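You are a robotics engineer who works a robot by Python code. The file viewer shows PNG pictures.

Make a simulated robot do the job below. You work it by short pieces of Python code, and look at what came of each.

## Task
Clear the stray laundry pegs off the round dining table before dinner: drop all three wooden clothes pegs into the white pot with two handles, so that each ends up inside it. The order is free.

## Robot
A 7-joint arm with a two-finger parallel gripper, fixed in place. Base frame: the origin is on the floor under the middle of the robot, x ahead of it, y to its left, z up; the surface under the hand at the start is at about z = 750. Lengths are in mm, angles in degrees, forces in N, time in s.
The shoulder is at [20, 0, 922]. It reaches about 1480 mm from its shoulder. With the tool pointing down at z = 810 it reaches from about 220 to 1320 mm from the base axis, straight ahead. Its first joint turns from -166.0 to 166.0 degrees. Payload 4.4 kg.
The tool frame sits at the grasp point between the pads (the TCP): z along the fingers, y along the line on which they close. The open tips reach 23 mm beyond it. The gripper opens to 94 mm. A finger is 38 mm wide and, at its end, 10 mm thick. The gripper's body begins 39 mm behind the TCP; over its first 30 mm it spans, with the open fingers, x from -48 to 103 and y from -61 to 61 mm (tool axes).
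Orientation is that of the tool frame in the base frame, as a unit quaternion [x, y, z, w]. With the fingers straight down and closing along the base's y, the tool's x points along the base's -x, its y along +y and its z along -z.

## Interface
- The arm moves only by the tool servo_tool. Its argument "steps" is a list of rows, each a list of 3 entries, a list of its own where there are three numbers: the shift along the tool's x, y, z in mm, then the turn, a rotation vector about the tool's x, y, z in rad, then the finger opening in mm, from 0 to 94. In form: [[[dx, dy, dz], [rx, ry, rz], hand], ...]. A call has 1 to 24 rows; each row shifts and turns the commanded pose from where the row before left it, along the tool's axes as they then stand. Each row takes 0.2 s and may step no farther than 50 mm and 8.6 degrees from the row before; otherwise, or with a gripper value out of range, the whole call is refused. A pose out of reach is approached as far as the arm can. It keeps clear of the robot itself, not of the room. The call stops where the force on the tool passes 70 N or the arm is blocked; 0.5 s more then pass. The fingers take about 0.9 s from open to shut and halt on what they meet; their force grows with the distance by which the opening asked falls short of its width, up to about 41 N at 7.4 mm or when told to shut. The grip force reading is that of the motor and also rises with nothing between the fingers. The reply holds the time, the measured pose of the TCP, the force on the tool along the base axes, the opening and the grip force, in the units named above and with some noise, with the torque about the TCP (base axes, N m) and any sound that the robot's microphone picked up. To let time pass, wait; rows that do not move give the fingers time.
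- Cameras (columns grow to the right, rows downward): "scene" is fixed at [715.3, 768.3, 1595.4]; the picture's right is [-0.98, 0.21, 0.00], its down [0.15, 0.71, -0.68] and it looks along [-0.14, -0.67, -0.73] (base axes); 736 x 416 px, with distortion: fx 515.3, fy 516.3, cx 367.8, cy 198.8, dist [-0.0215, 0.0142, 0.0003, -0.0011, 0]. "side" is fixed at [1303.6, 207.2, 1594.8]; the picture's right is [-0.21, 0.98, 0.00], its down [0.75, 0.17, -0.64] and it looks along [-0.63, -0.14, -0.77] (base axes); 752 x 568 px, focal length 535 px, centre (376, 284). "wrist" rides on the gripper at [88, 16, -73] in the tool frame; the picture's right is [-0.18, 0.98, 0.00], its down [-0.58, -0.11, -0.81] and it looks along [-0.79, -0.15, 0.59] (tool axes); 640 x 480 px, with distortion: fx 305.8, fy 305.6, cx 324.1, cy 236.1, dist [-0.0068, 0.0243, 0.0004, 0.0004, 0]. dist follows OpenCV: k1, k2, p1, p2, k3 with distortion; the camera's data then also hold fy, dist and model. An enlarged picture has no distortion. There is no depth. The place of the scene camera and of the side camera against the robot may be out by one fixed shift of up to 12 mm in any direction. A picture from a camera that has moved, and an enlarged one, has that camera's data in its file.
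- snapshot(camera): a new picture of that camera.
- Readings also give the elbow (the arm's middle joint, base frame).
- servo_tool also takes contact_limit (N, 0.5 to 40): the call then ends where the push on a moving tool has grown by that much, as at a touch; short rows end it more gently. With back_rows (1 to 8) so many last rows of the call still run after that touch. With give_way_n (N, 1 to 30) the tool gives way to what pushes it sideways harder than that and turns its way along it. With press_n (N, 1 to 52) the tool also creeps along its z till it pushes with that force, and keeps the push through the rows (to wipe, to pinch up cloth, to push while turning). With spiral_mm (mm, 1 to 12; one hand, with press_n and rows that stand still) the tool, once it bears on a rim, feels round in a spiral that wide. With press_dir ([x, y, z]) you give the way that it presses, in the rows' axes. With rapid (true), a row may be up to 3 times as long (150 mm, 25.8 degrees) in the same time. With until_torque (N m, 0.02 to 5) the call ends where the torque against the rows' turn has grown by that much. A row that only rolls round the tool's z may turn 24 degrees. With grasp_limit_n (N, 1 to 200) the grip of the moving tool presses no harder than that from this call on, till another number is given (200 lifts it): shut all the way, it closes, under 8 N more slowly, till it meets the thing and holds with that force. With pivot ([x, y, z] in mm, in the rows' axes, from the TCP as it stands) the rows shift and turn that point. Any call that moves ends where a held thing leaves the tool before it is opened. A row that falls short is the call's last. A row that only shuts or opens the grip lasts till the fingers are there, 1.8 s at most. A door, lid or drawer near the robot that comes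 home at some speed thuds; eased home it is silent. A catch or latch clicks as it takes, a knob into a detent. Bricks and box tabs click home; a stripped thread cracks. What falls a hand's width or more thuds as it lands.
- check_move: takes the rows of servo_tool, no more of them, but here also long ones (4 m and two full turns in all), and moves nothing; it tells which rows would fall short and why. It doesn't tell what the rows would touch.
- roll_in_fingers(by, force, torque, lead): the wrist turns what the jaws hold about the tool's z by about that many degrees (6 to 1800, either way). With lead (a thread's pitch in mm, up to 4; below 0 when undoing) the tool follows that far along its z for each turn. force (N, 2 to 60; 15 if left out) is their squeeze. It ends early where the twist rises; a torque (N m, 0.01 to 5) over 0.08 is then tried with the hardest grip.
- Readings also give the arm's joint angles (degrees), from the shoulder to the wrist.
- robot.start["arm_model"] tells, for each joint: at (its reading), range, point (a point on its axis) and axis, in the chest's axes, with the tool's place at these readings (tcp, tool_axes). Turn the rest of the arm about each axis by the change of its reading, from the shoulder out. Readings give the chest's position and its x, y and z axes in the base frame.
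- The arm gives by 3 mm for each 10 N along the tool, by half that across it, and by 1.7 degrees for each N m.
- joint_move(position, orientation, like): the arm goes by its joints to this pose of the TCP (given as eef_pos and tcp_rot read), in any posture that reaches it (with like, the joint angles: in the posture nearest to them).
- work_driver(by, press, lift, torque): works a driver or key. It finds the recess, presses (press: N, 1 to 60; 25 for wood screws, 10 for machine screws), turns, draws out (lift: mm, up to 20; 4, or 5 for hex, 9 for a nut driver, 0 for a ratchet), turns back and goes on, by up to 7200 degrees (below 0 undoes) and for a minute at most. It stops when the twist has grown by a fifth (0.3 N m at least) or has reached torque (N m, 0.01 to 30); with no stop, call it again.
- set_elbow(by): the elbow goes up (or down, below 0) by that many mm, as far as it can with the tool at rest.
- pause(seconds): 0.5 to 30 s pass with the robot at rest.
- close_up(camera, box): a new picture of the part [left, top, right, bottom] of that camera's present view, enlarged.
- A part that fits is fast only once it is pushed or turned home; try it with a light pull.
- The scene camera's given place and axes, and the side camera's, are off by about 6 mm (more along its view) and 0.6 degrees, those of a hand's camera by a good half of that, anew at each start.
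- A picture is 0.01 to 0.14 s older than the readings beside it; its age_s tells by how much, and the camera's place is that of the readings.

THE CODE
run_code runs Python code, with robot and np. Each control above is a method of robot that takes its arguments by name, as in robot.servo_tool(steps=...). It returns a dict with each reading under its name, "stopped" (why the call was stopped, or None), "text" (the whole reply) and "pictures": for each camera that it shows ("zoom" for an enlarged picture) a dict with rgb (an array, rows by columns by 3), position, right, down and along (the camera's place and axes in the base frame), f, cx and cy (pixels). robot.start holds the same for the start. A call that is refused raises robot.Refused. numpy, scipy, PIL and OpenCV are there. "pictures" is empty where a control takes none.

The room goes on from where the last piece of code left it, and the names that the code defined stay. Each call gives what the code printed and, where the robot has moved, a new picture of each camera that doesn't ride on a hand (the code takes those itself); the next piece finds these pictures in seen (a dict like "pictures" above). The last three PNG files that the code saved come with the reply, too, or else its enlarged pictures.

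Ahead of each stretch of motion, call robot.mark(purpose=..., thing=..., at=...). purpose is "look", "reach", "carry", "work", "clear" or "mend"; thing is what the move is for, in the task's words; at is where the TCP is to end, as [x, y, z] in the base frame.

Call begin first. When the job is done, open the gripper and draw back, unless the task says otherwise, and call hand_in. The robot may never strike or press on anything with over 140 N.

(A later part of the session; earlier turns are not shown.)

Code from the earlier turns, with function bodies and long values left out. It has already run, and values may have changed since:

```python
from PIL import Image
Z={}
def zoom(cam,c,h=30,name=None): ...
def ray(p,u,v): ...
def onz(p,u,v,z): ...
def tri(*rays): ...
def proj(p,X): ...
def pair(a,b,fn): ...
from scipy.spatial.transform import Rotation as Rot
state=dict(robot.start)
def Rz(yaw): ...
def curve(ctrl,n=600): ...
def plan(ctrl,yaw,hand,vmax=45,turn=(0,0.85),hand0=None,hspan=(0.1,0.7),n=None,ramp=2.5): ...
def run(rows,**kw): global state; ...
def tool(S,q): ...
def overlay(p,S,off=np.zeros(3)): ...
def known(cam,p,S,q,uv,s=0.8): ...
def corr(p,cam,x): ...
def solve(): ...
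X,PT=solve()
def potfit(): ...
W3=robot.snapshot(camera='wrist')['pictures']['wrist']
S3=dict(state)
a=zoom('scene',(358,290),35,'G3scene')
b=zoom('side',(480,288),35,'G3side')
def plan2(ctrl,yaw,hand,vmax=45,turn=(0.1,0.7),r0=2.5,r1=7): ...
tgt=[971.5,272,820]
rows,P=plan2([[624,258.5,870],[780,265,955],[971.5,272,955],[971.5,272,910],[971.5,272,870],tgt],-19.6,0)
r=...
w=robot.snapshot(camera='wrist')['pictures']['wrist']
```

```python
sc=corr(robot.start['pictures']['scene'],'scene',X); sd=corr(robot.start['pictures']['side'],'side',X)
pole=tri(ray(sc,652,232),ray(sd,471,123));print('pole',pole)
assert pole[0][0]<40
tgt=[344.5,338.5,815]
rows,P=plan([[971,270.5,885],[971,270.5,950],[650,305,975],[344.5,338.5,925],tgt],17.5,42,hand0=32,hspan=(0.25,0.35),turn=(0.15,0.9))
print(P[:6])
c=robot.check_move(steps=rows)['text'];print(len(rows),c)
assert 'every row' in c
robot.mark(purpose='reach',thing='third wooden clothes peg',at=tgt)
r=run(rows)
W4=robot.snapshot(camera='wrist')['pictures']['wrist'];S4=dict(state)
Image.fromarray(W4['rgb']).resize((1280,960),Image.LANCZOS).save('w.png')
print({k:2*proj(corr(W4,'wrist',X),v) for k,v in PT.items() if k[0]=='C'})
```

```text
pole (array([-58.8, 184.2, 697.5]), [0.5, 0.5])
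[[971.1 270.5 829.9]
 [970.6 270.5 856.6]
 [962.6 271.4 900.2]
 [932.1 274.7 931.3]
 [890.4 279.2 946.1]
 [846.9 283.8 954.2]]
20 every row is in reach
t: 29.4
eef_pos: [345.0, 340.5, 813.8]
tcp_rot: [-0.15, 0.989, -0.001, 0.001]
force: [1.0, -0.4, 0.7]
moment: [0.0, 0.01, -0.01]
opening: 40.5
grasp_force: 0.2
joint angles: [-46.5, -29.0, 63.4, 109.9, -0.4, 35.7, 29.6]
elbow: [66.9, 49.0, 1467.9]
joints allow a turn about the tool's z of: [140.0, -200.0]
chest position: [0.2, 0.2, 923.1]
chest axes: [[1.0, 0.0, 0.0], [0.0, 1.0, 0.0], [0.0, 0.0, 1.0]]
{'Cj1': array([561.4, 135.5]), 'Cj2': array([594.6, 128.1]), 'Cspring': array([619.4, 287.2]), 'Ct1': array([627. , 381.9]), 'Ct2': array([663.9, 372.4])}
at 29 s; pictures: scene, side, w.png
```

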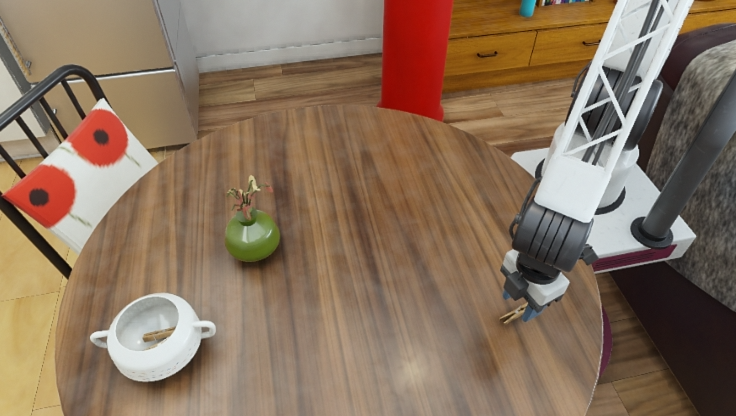

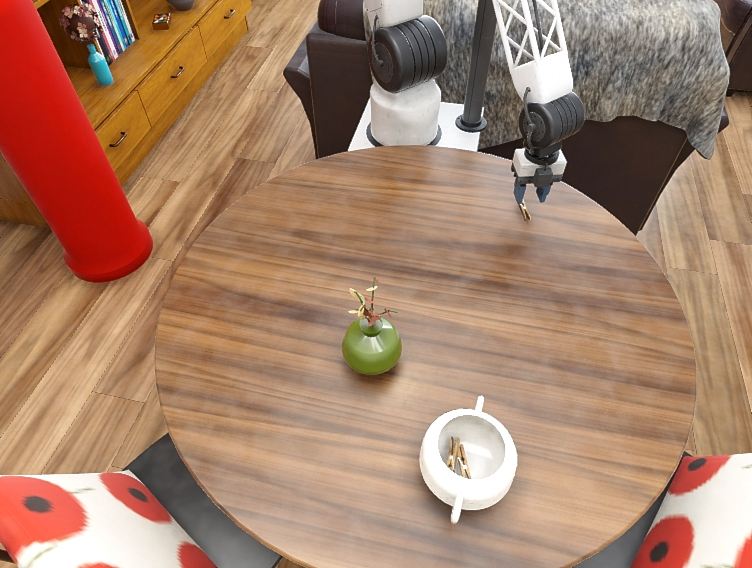

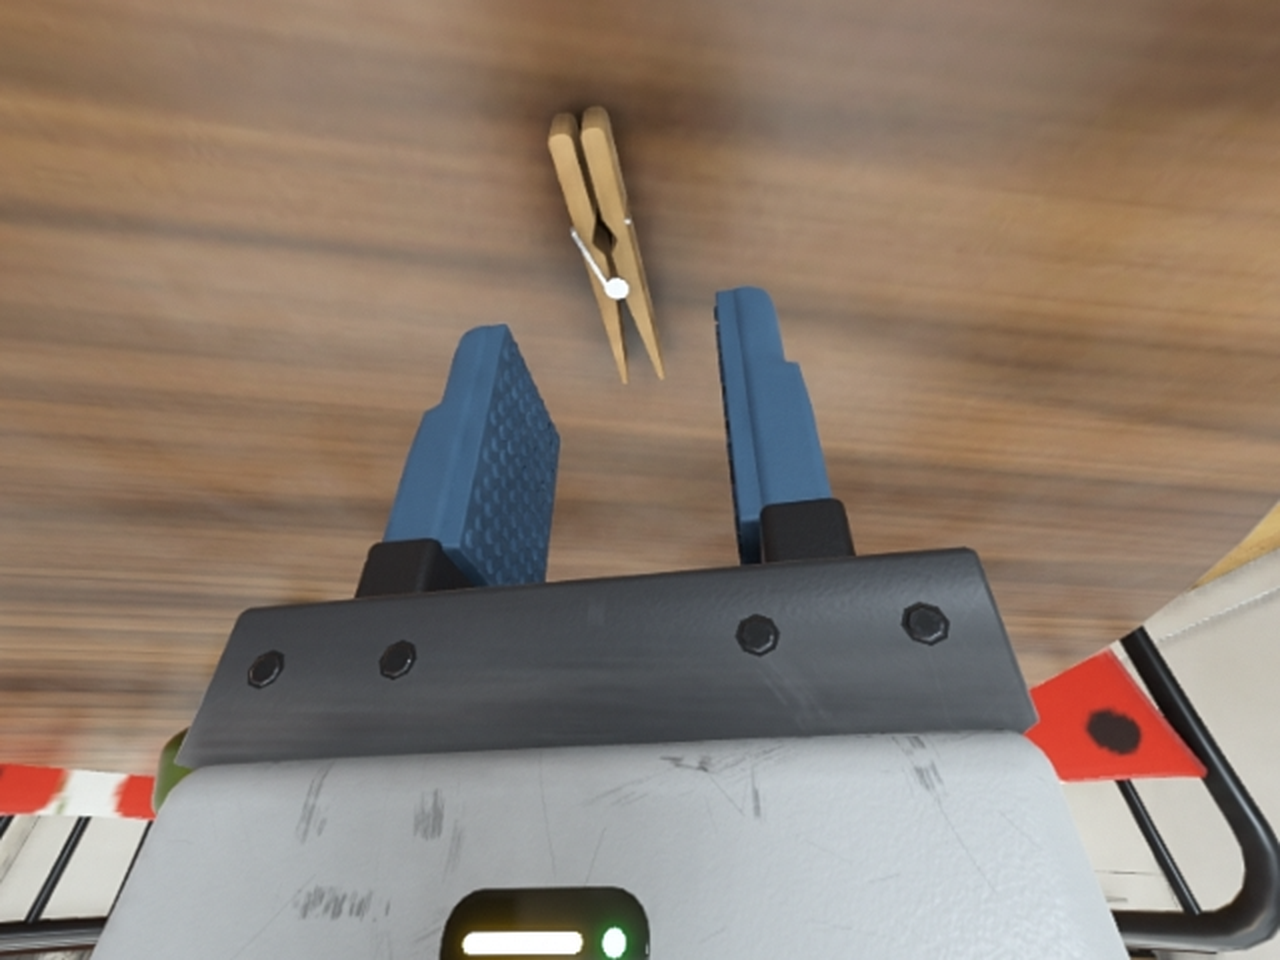

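```python
tgt=[344.8,338.5,774.7]
rows,P=plan([[344.8,338.5,795],tgt],17.5,41,vmax=15,ramp=2)
robot.mark(purpose='reach',thing='third wooden clothes peg',at=tgt)
r=run(rows+[[[0,0,0],[0,0,0],0]])
w=robot.snapshot(camera='wrist')['pictures']['wrist']
Image.fromarray(w['rgb']).resize((1280,960),Image.LANCZOS).save('w.png')
pair(zoom('scene',(153,337),55,'P2scene'),zoom('side',(468,460),70,'P2side'),'P.png')
```

```text
t: 32.7
eef_pos: [344.2, 339.6, 774.0]
tcp_rot: [-0.154, 0.988, -0.003, -0.001]
force: [0.1, -0.4, 0.3]
moment: [0.0, 0.01, 0.0]
opening: 11.4
grasp_force: 16.3
joint angles: [-46.5, -26.7, 65.9, 109.0, -0.4, 32.0, 29.1]
elbow: [88.9, 71.6, 1453.2]
joints allow a turn about the tool's z of: [140.0, -200.0]
chest position: [0.2, 0.2, 923.1]
chest axes: [[1.0, 0.0, 0.0], [0.0, 1.0, 0.0], [0.0, 0.0, 1.0]]
at 33 s; pictures: scene, side, w.png, P.png
```

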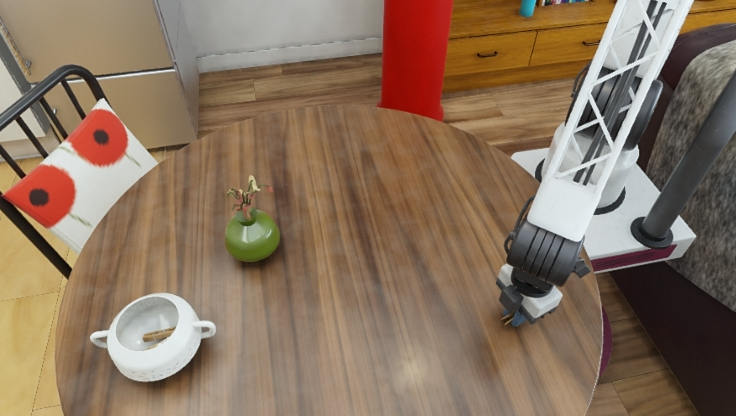

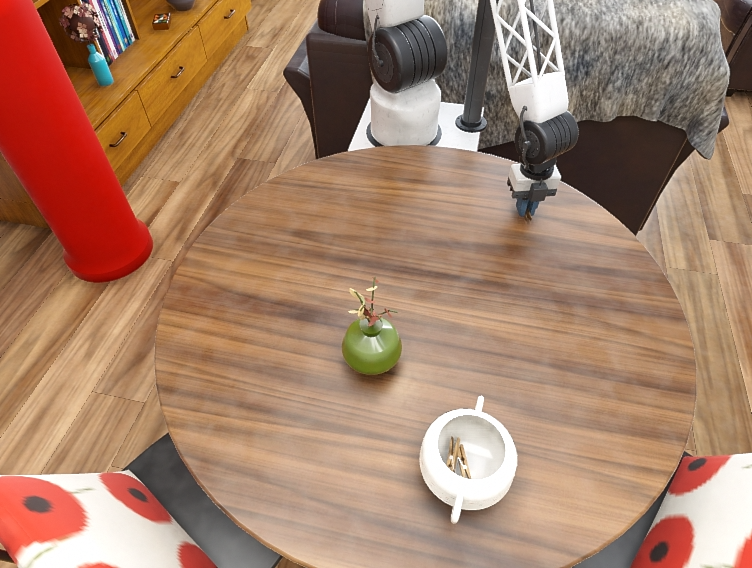

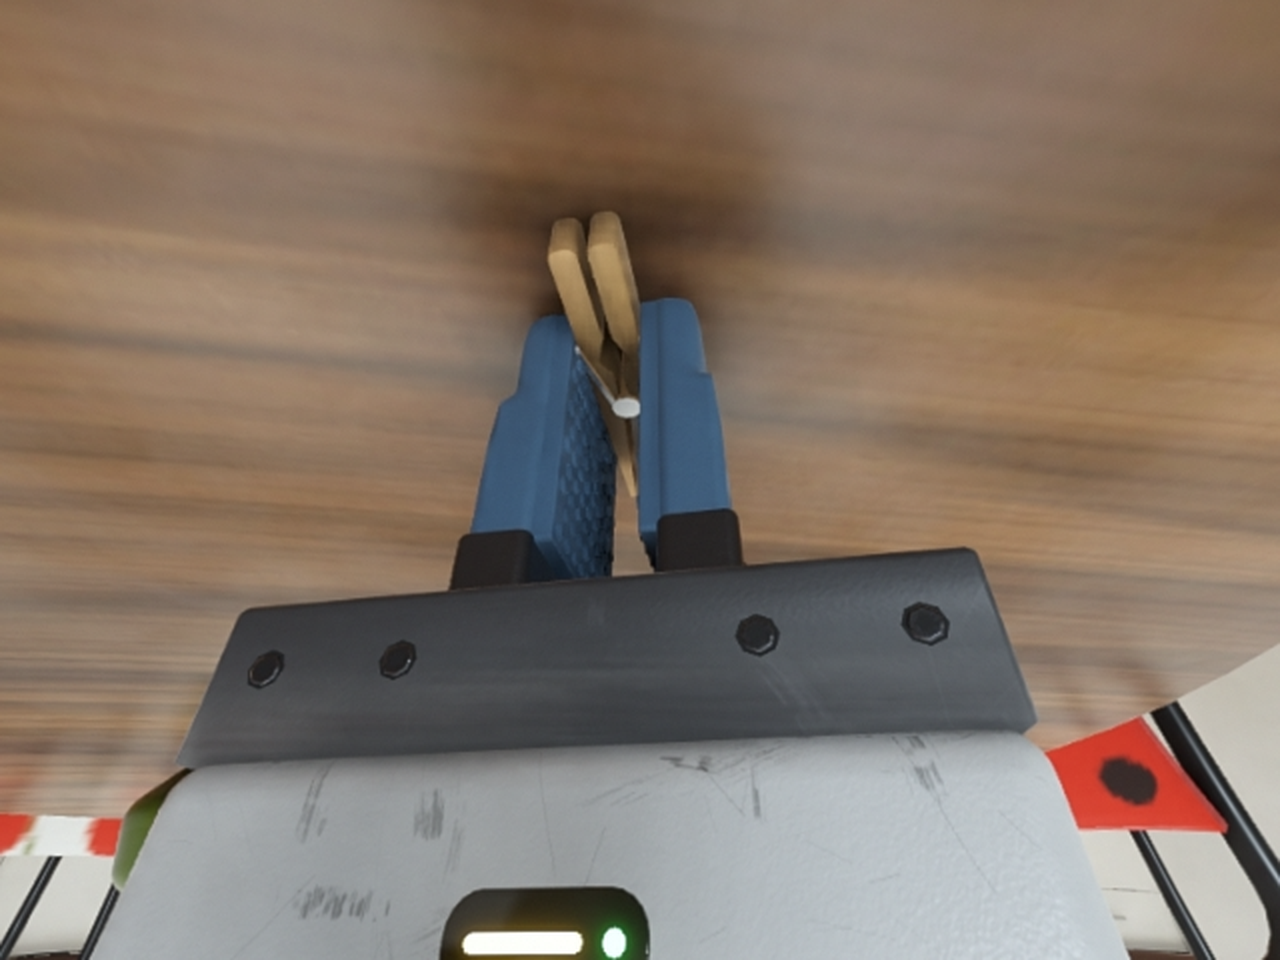

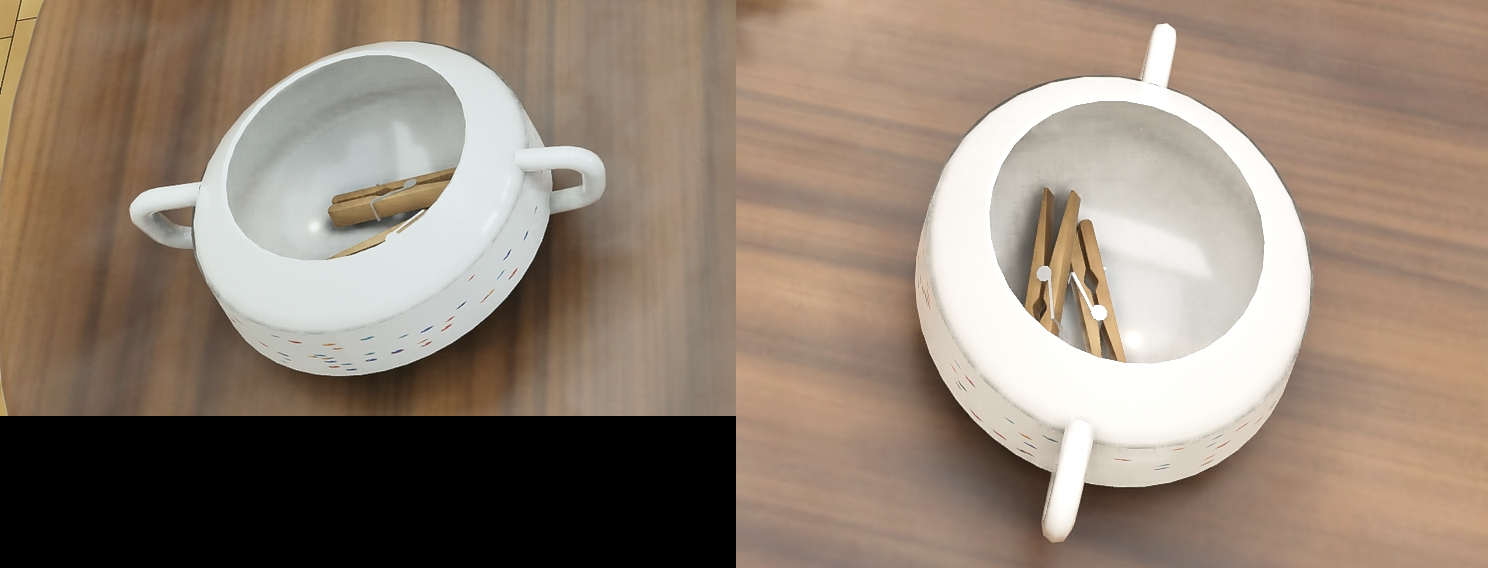

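```python
top=tri(ray(corr(Z['P2scene'],'scene',X),408,185),ray(corr(Z['P2side'],'side',X),1044-736,273));print('upper peg in pot',top)
assert top[0][2]<787
tgt=[971.5,272,823]
rows,P=plan2([[344.2,339.6,880],[650,306,975],[971.5,272,960],[971.5,272,915],[971.5,272,875],tgt],17.6,0)
print(P[-10:]); c=robot.check_move(steps=rows)['text'];print(len(rows),c)
assert 'every row' in c and all(np.linalg.norm(p[:2]-tgt[:2])<1.5 for p in P if p[0]>830 and p[2]<895)
robot.mark(purpose='carry',thing='third wooden clothes peg into the white pot',at=tgt)
r=run(rows)
if r['stopped'] is None and np.linalg.norm(r['force'])<4 and np.linalg.norm(np.array(r['eef_pos'])-tgt)<8:
    robot.mark(purpose='clear',thing='third wooden clothes peg',at=tgt)
    r=run([[[0,0,0],[0,0,0],32]])
w=robot.snapshot(camera='wrist')['pictures']['wrist']
Image.fromarray(w['rgb']).resize((1280,960),Image.LANCZOS).save('w.png')
```

```text
upper peg in pot (array([967.9, 249. , 771.9]), [1.1, 1.1])
[[838.9 286.  962.9]
 [883.4 281.3 959.9]
 [927.4 276.7 953.1]
 [964.8 272.7 936.6]
 [971.5 272.  903. ]
 [971.5 272.  874.2]
 [971.5 272.  851.8]
 [971.5 272.  835.8]
 [971.5 272.  826.2]
 [971.5 272.  823. ]]
23 every row is in reach
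t: 37.8
eef_pos: [972.2, 269.4, 822.7]
tcp_rot: [-0.149, 0.989, 0.003, 0.0]
force: [0.0, -0.5, 0.4]
moment: [-0.03, 0.01, 0.01]
opening: 11.4
grasp_force: 15.4
joint angles: [-15.8, 21.1, 46.5, 57.8, 0.4, 54.7, -1.7]
elbow: [456.6, 123.0, 1321.6]
joints allow a turn about the tool's z of: [170.0, -170.0]
chest position: [0.2, 0.2, 923.1]
chest axes: [[1.0, 0.0, 0.0], [0.0, 1.0, 0.0], [0.0, 0.0, 1.0]]
t: 38.5
eef_pos: [972.2, 269.4, 822.6]
tcp_rot: [-0.149, 0.989, 0.003, 0.0]
force: [0.9, -0.1, 0.8]
mean force: [0.12, 0.21, -0.25]
moment: [0.01, 0.01, -0.02]
opening: 32.3
grasp_force: 0.0
joint angles: [-15.8, 21.1, 46.5, 57.8, 0.4, 54.6, -1.7]
elbow: [457.7, 124.5, 1318.8]
joints allow a turn about the tool's z of: [170.0, -170.0]
chest position: [0.2, 0.2, 923.1]
chest axes: [[1.0, 0.0, 0.0], [0.0, 1.0, 0.0], [0.0, 0.0, 1.0]]
at 39 s; pictures: scene, side, w.png
```

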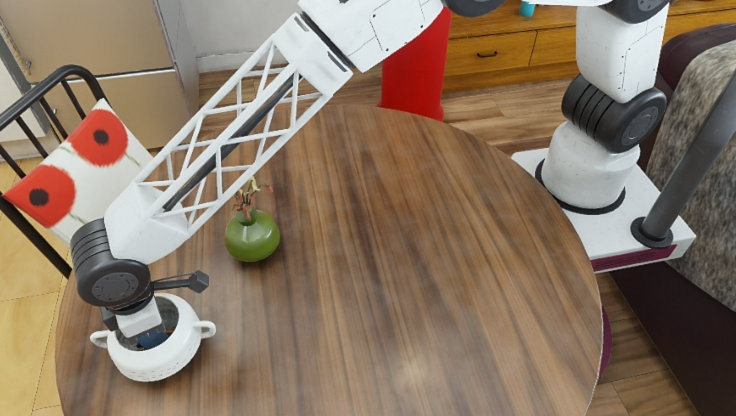

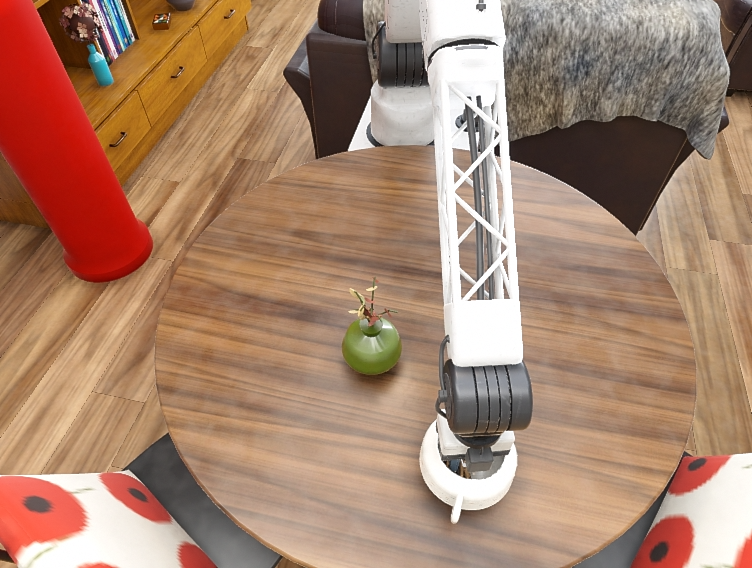

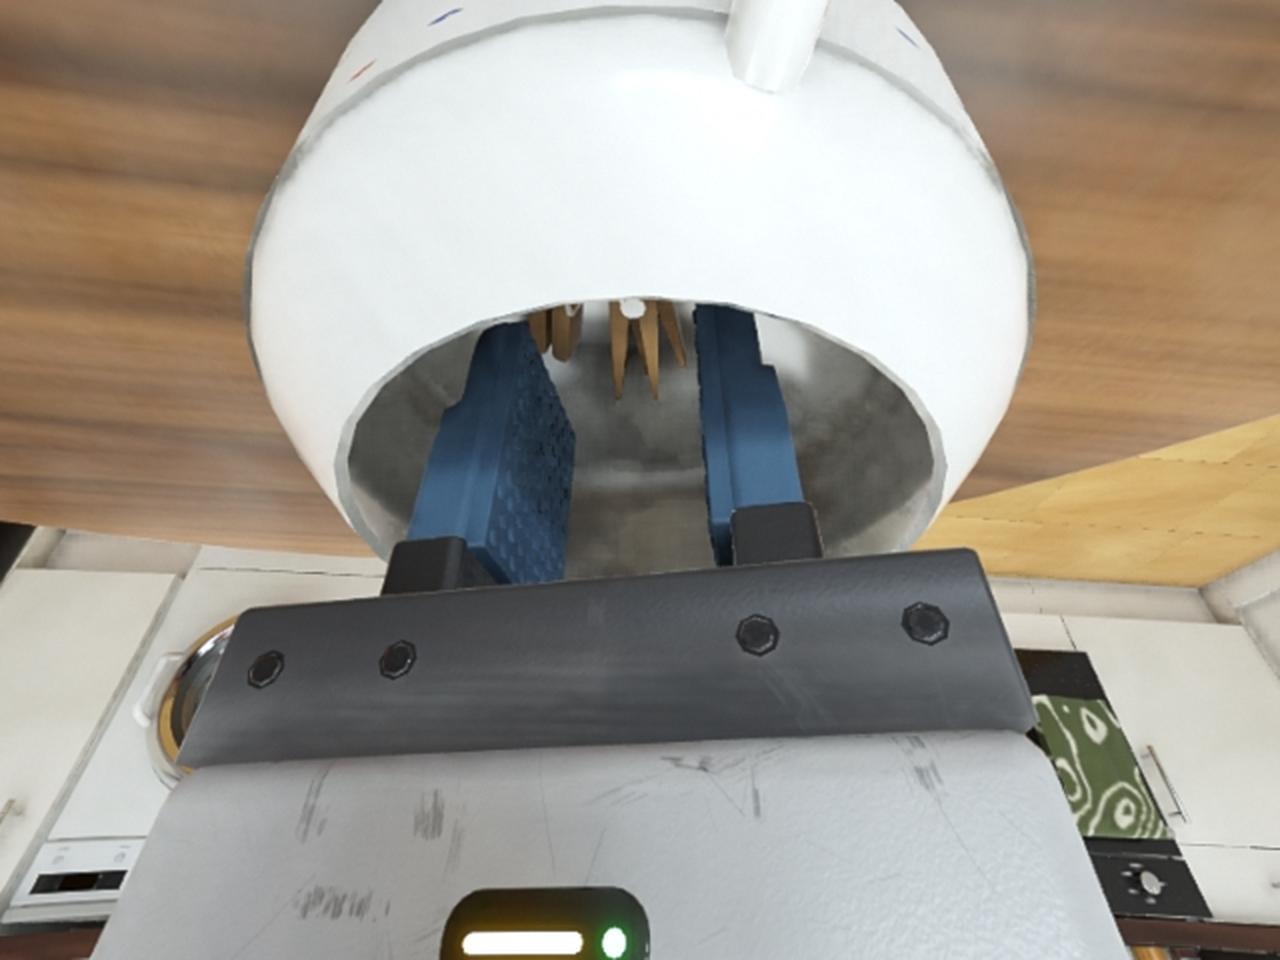

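```python
tgt=[880,270,1000]
rows,P=plan([[972.2,269.4,900],[972.2,269.4,965],tgt],17.2,94,hand0=32,hspan=(0.45,0.95))
print(np.c_[P,[r_[2] for r_ in rows]])
robot.mark(purpose='clear',thing='white pot with two handles',at=tgt)
r=run(rows)
pair(zoom('scene',(153,337),55,'P3scene'),zoom('side',(468,460),70,'P3side'),'P.png')
w=robot.snapshot(camera='wrist')['pictures']['wrist']
u,v=proj(corr(w,'wrist',X),[972,272,805]);print(u,v)
Image.fromarray(zoom('wrist',(int(u),max(int(v),75)),75,'t')['rgb']).save('w.png')
```

```text
[[ 972.2  269.4  830.4   32. ]
 [ 972.   269.4  853.8   32. ]
 [ 969.2  269.4  892.6   32. ]
 [ 959.5  269.5  930.2   38.2]
 [ 938.7  269.6  962.9   60.3]
 [ 908.2  269.8  986.8   82.5]
 [ 887.2  270.   997.1   94. ]
 [ 880.   270.  1000.    94. ]]
t: 40.5
eef_pos: [879.9, 269.0, 1000.2]
tcp_rot: [-0.15, 0.989, 0.0, 0.003]
force: [0.3, -0.2, 0.9]
moment: [-0.01, -0.02, -0.03]
opening: 93.8
grasp_force: 0.0
joint angles: [-17.4, 5.5, 46.1, 66.9, -0.1, 61.2, 0.2]
elbow: [332.6, 99.0, 1431.8]
joints allow a turn about the tool's z of: [170.0, -170.0]
chest position: [0.2, 0.2, 923.1]
chest axes: [[1.0, 0.0, 0.0], [0.0, 1.0, 0.0], [0.0, 0.0, 1.0]]
312.018072217571 130.6533848622821
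at 41 s; pictures: scene, side, P.png, w.png
```

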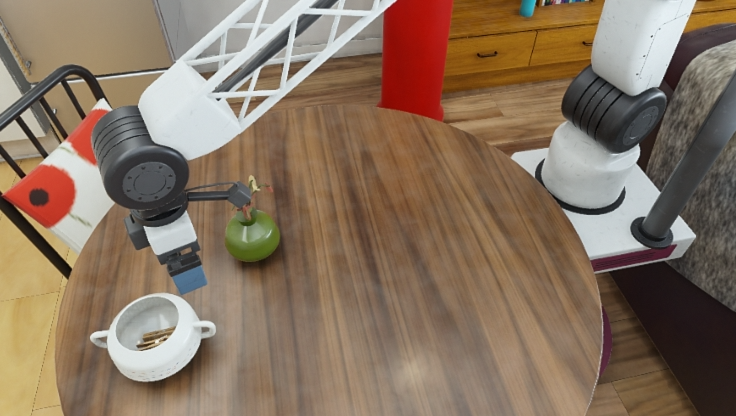

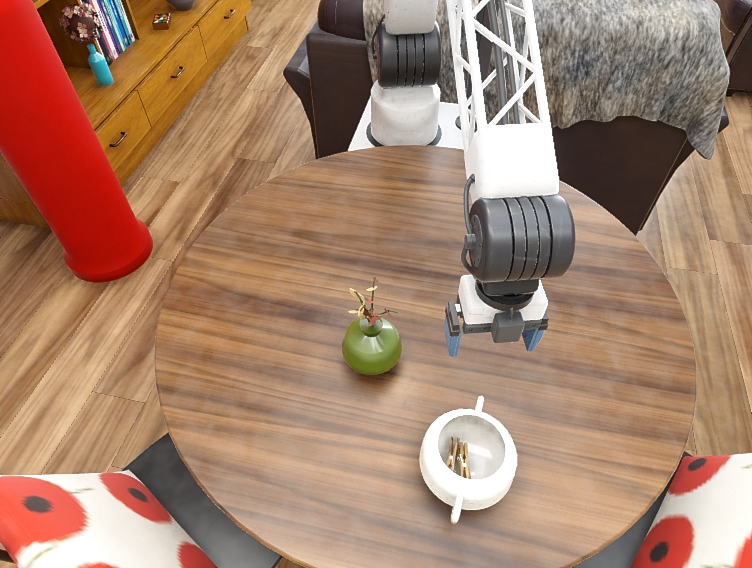

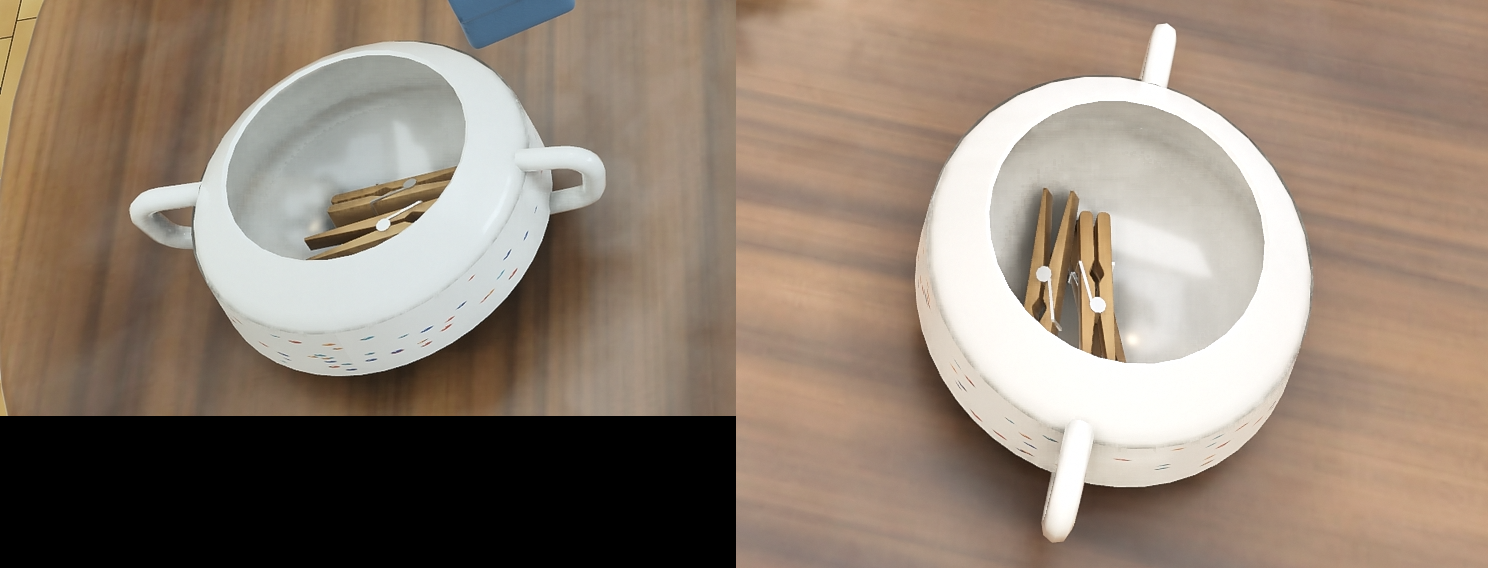

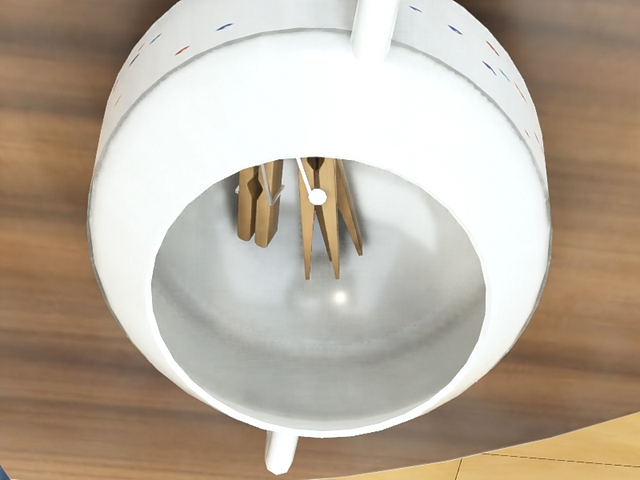

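Request:
hand_in()

```text
Handed in.
```

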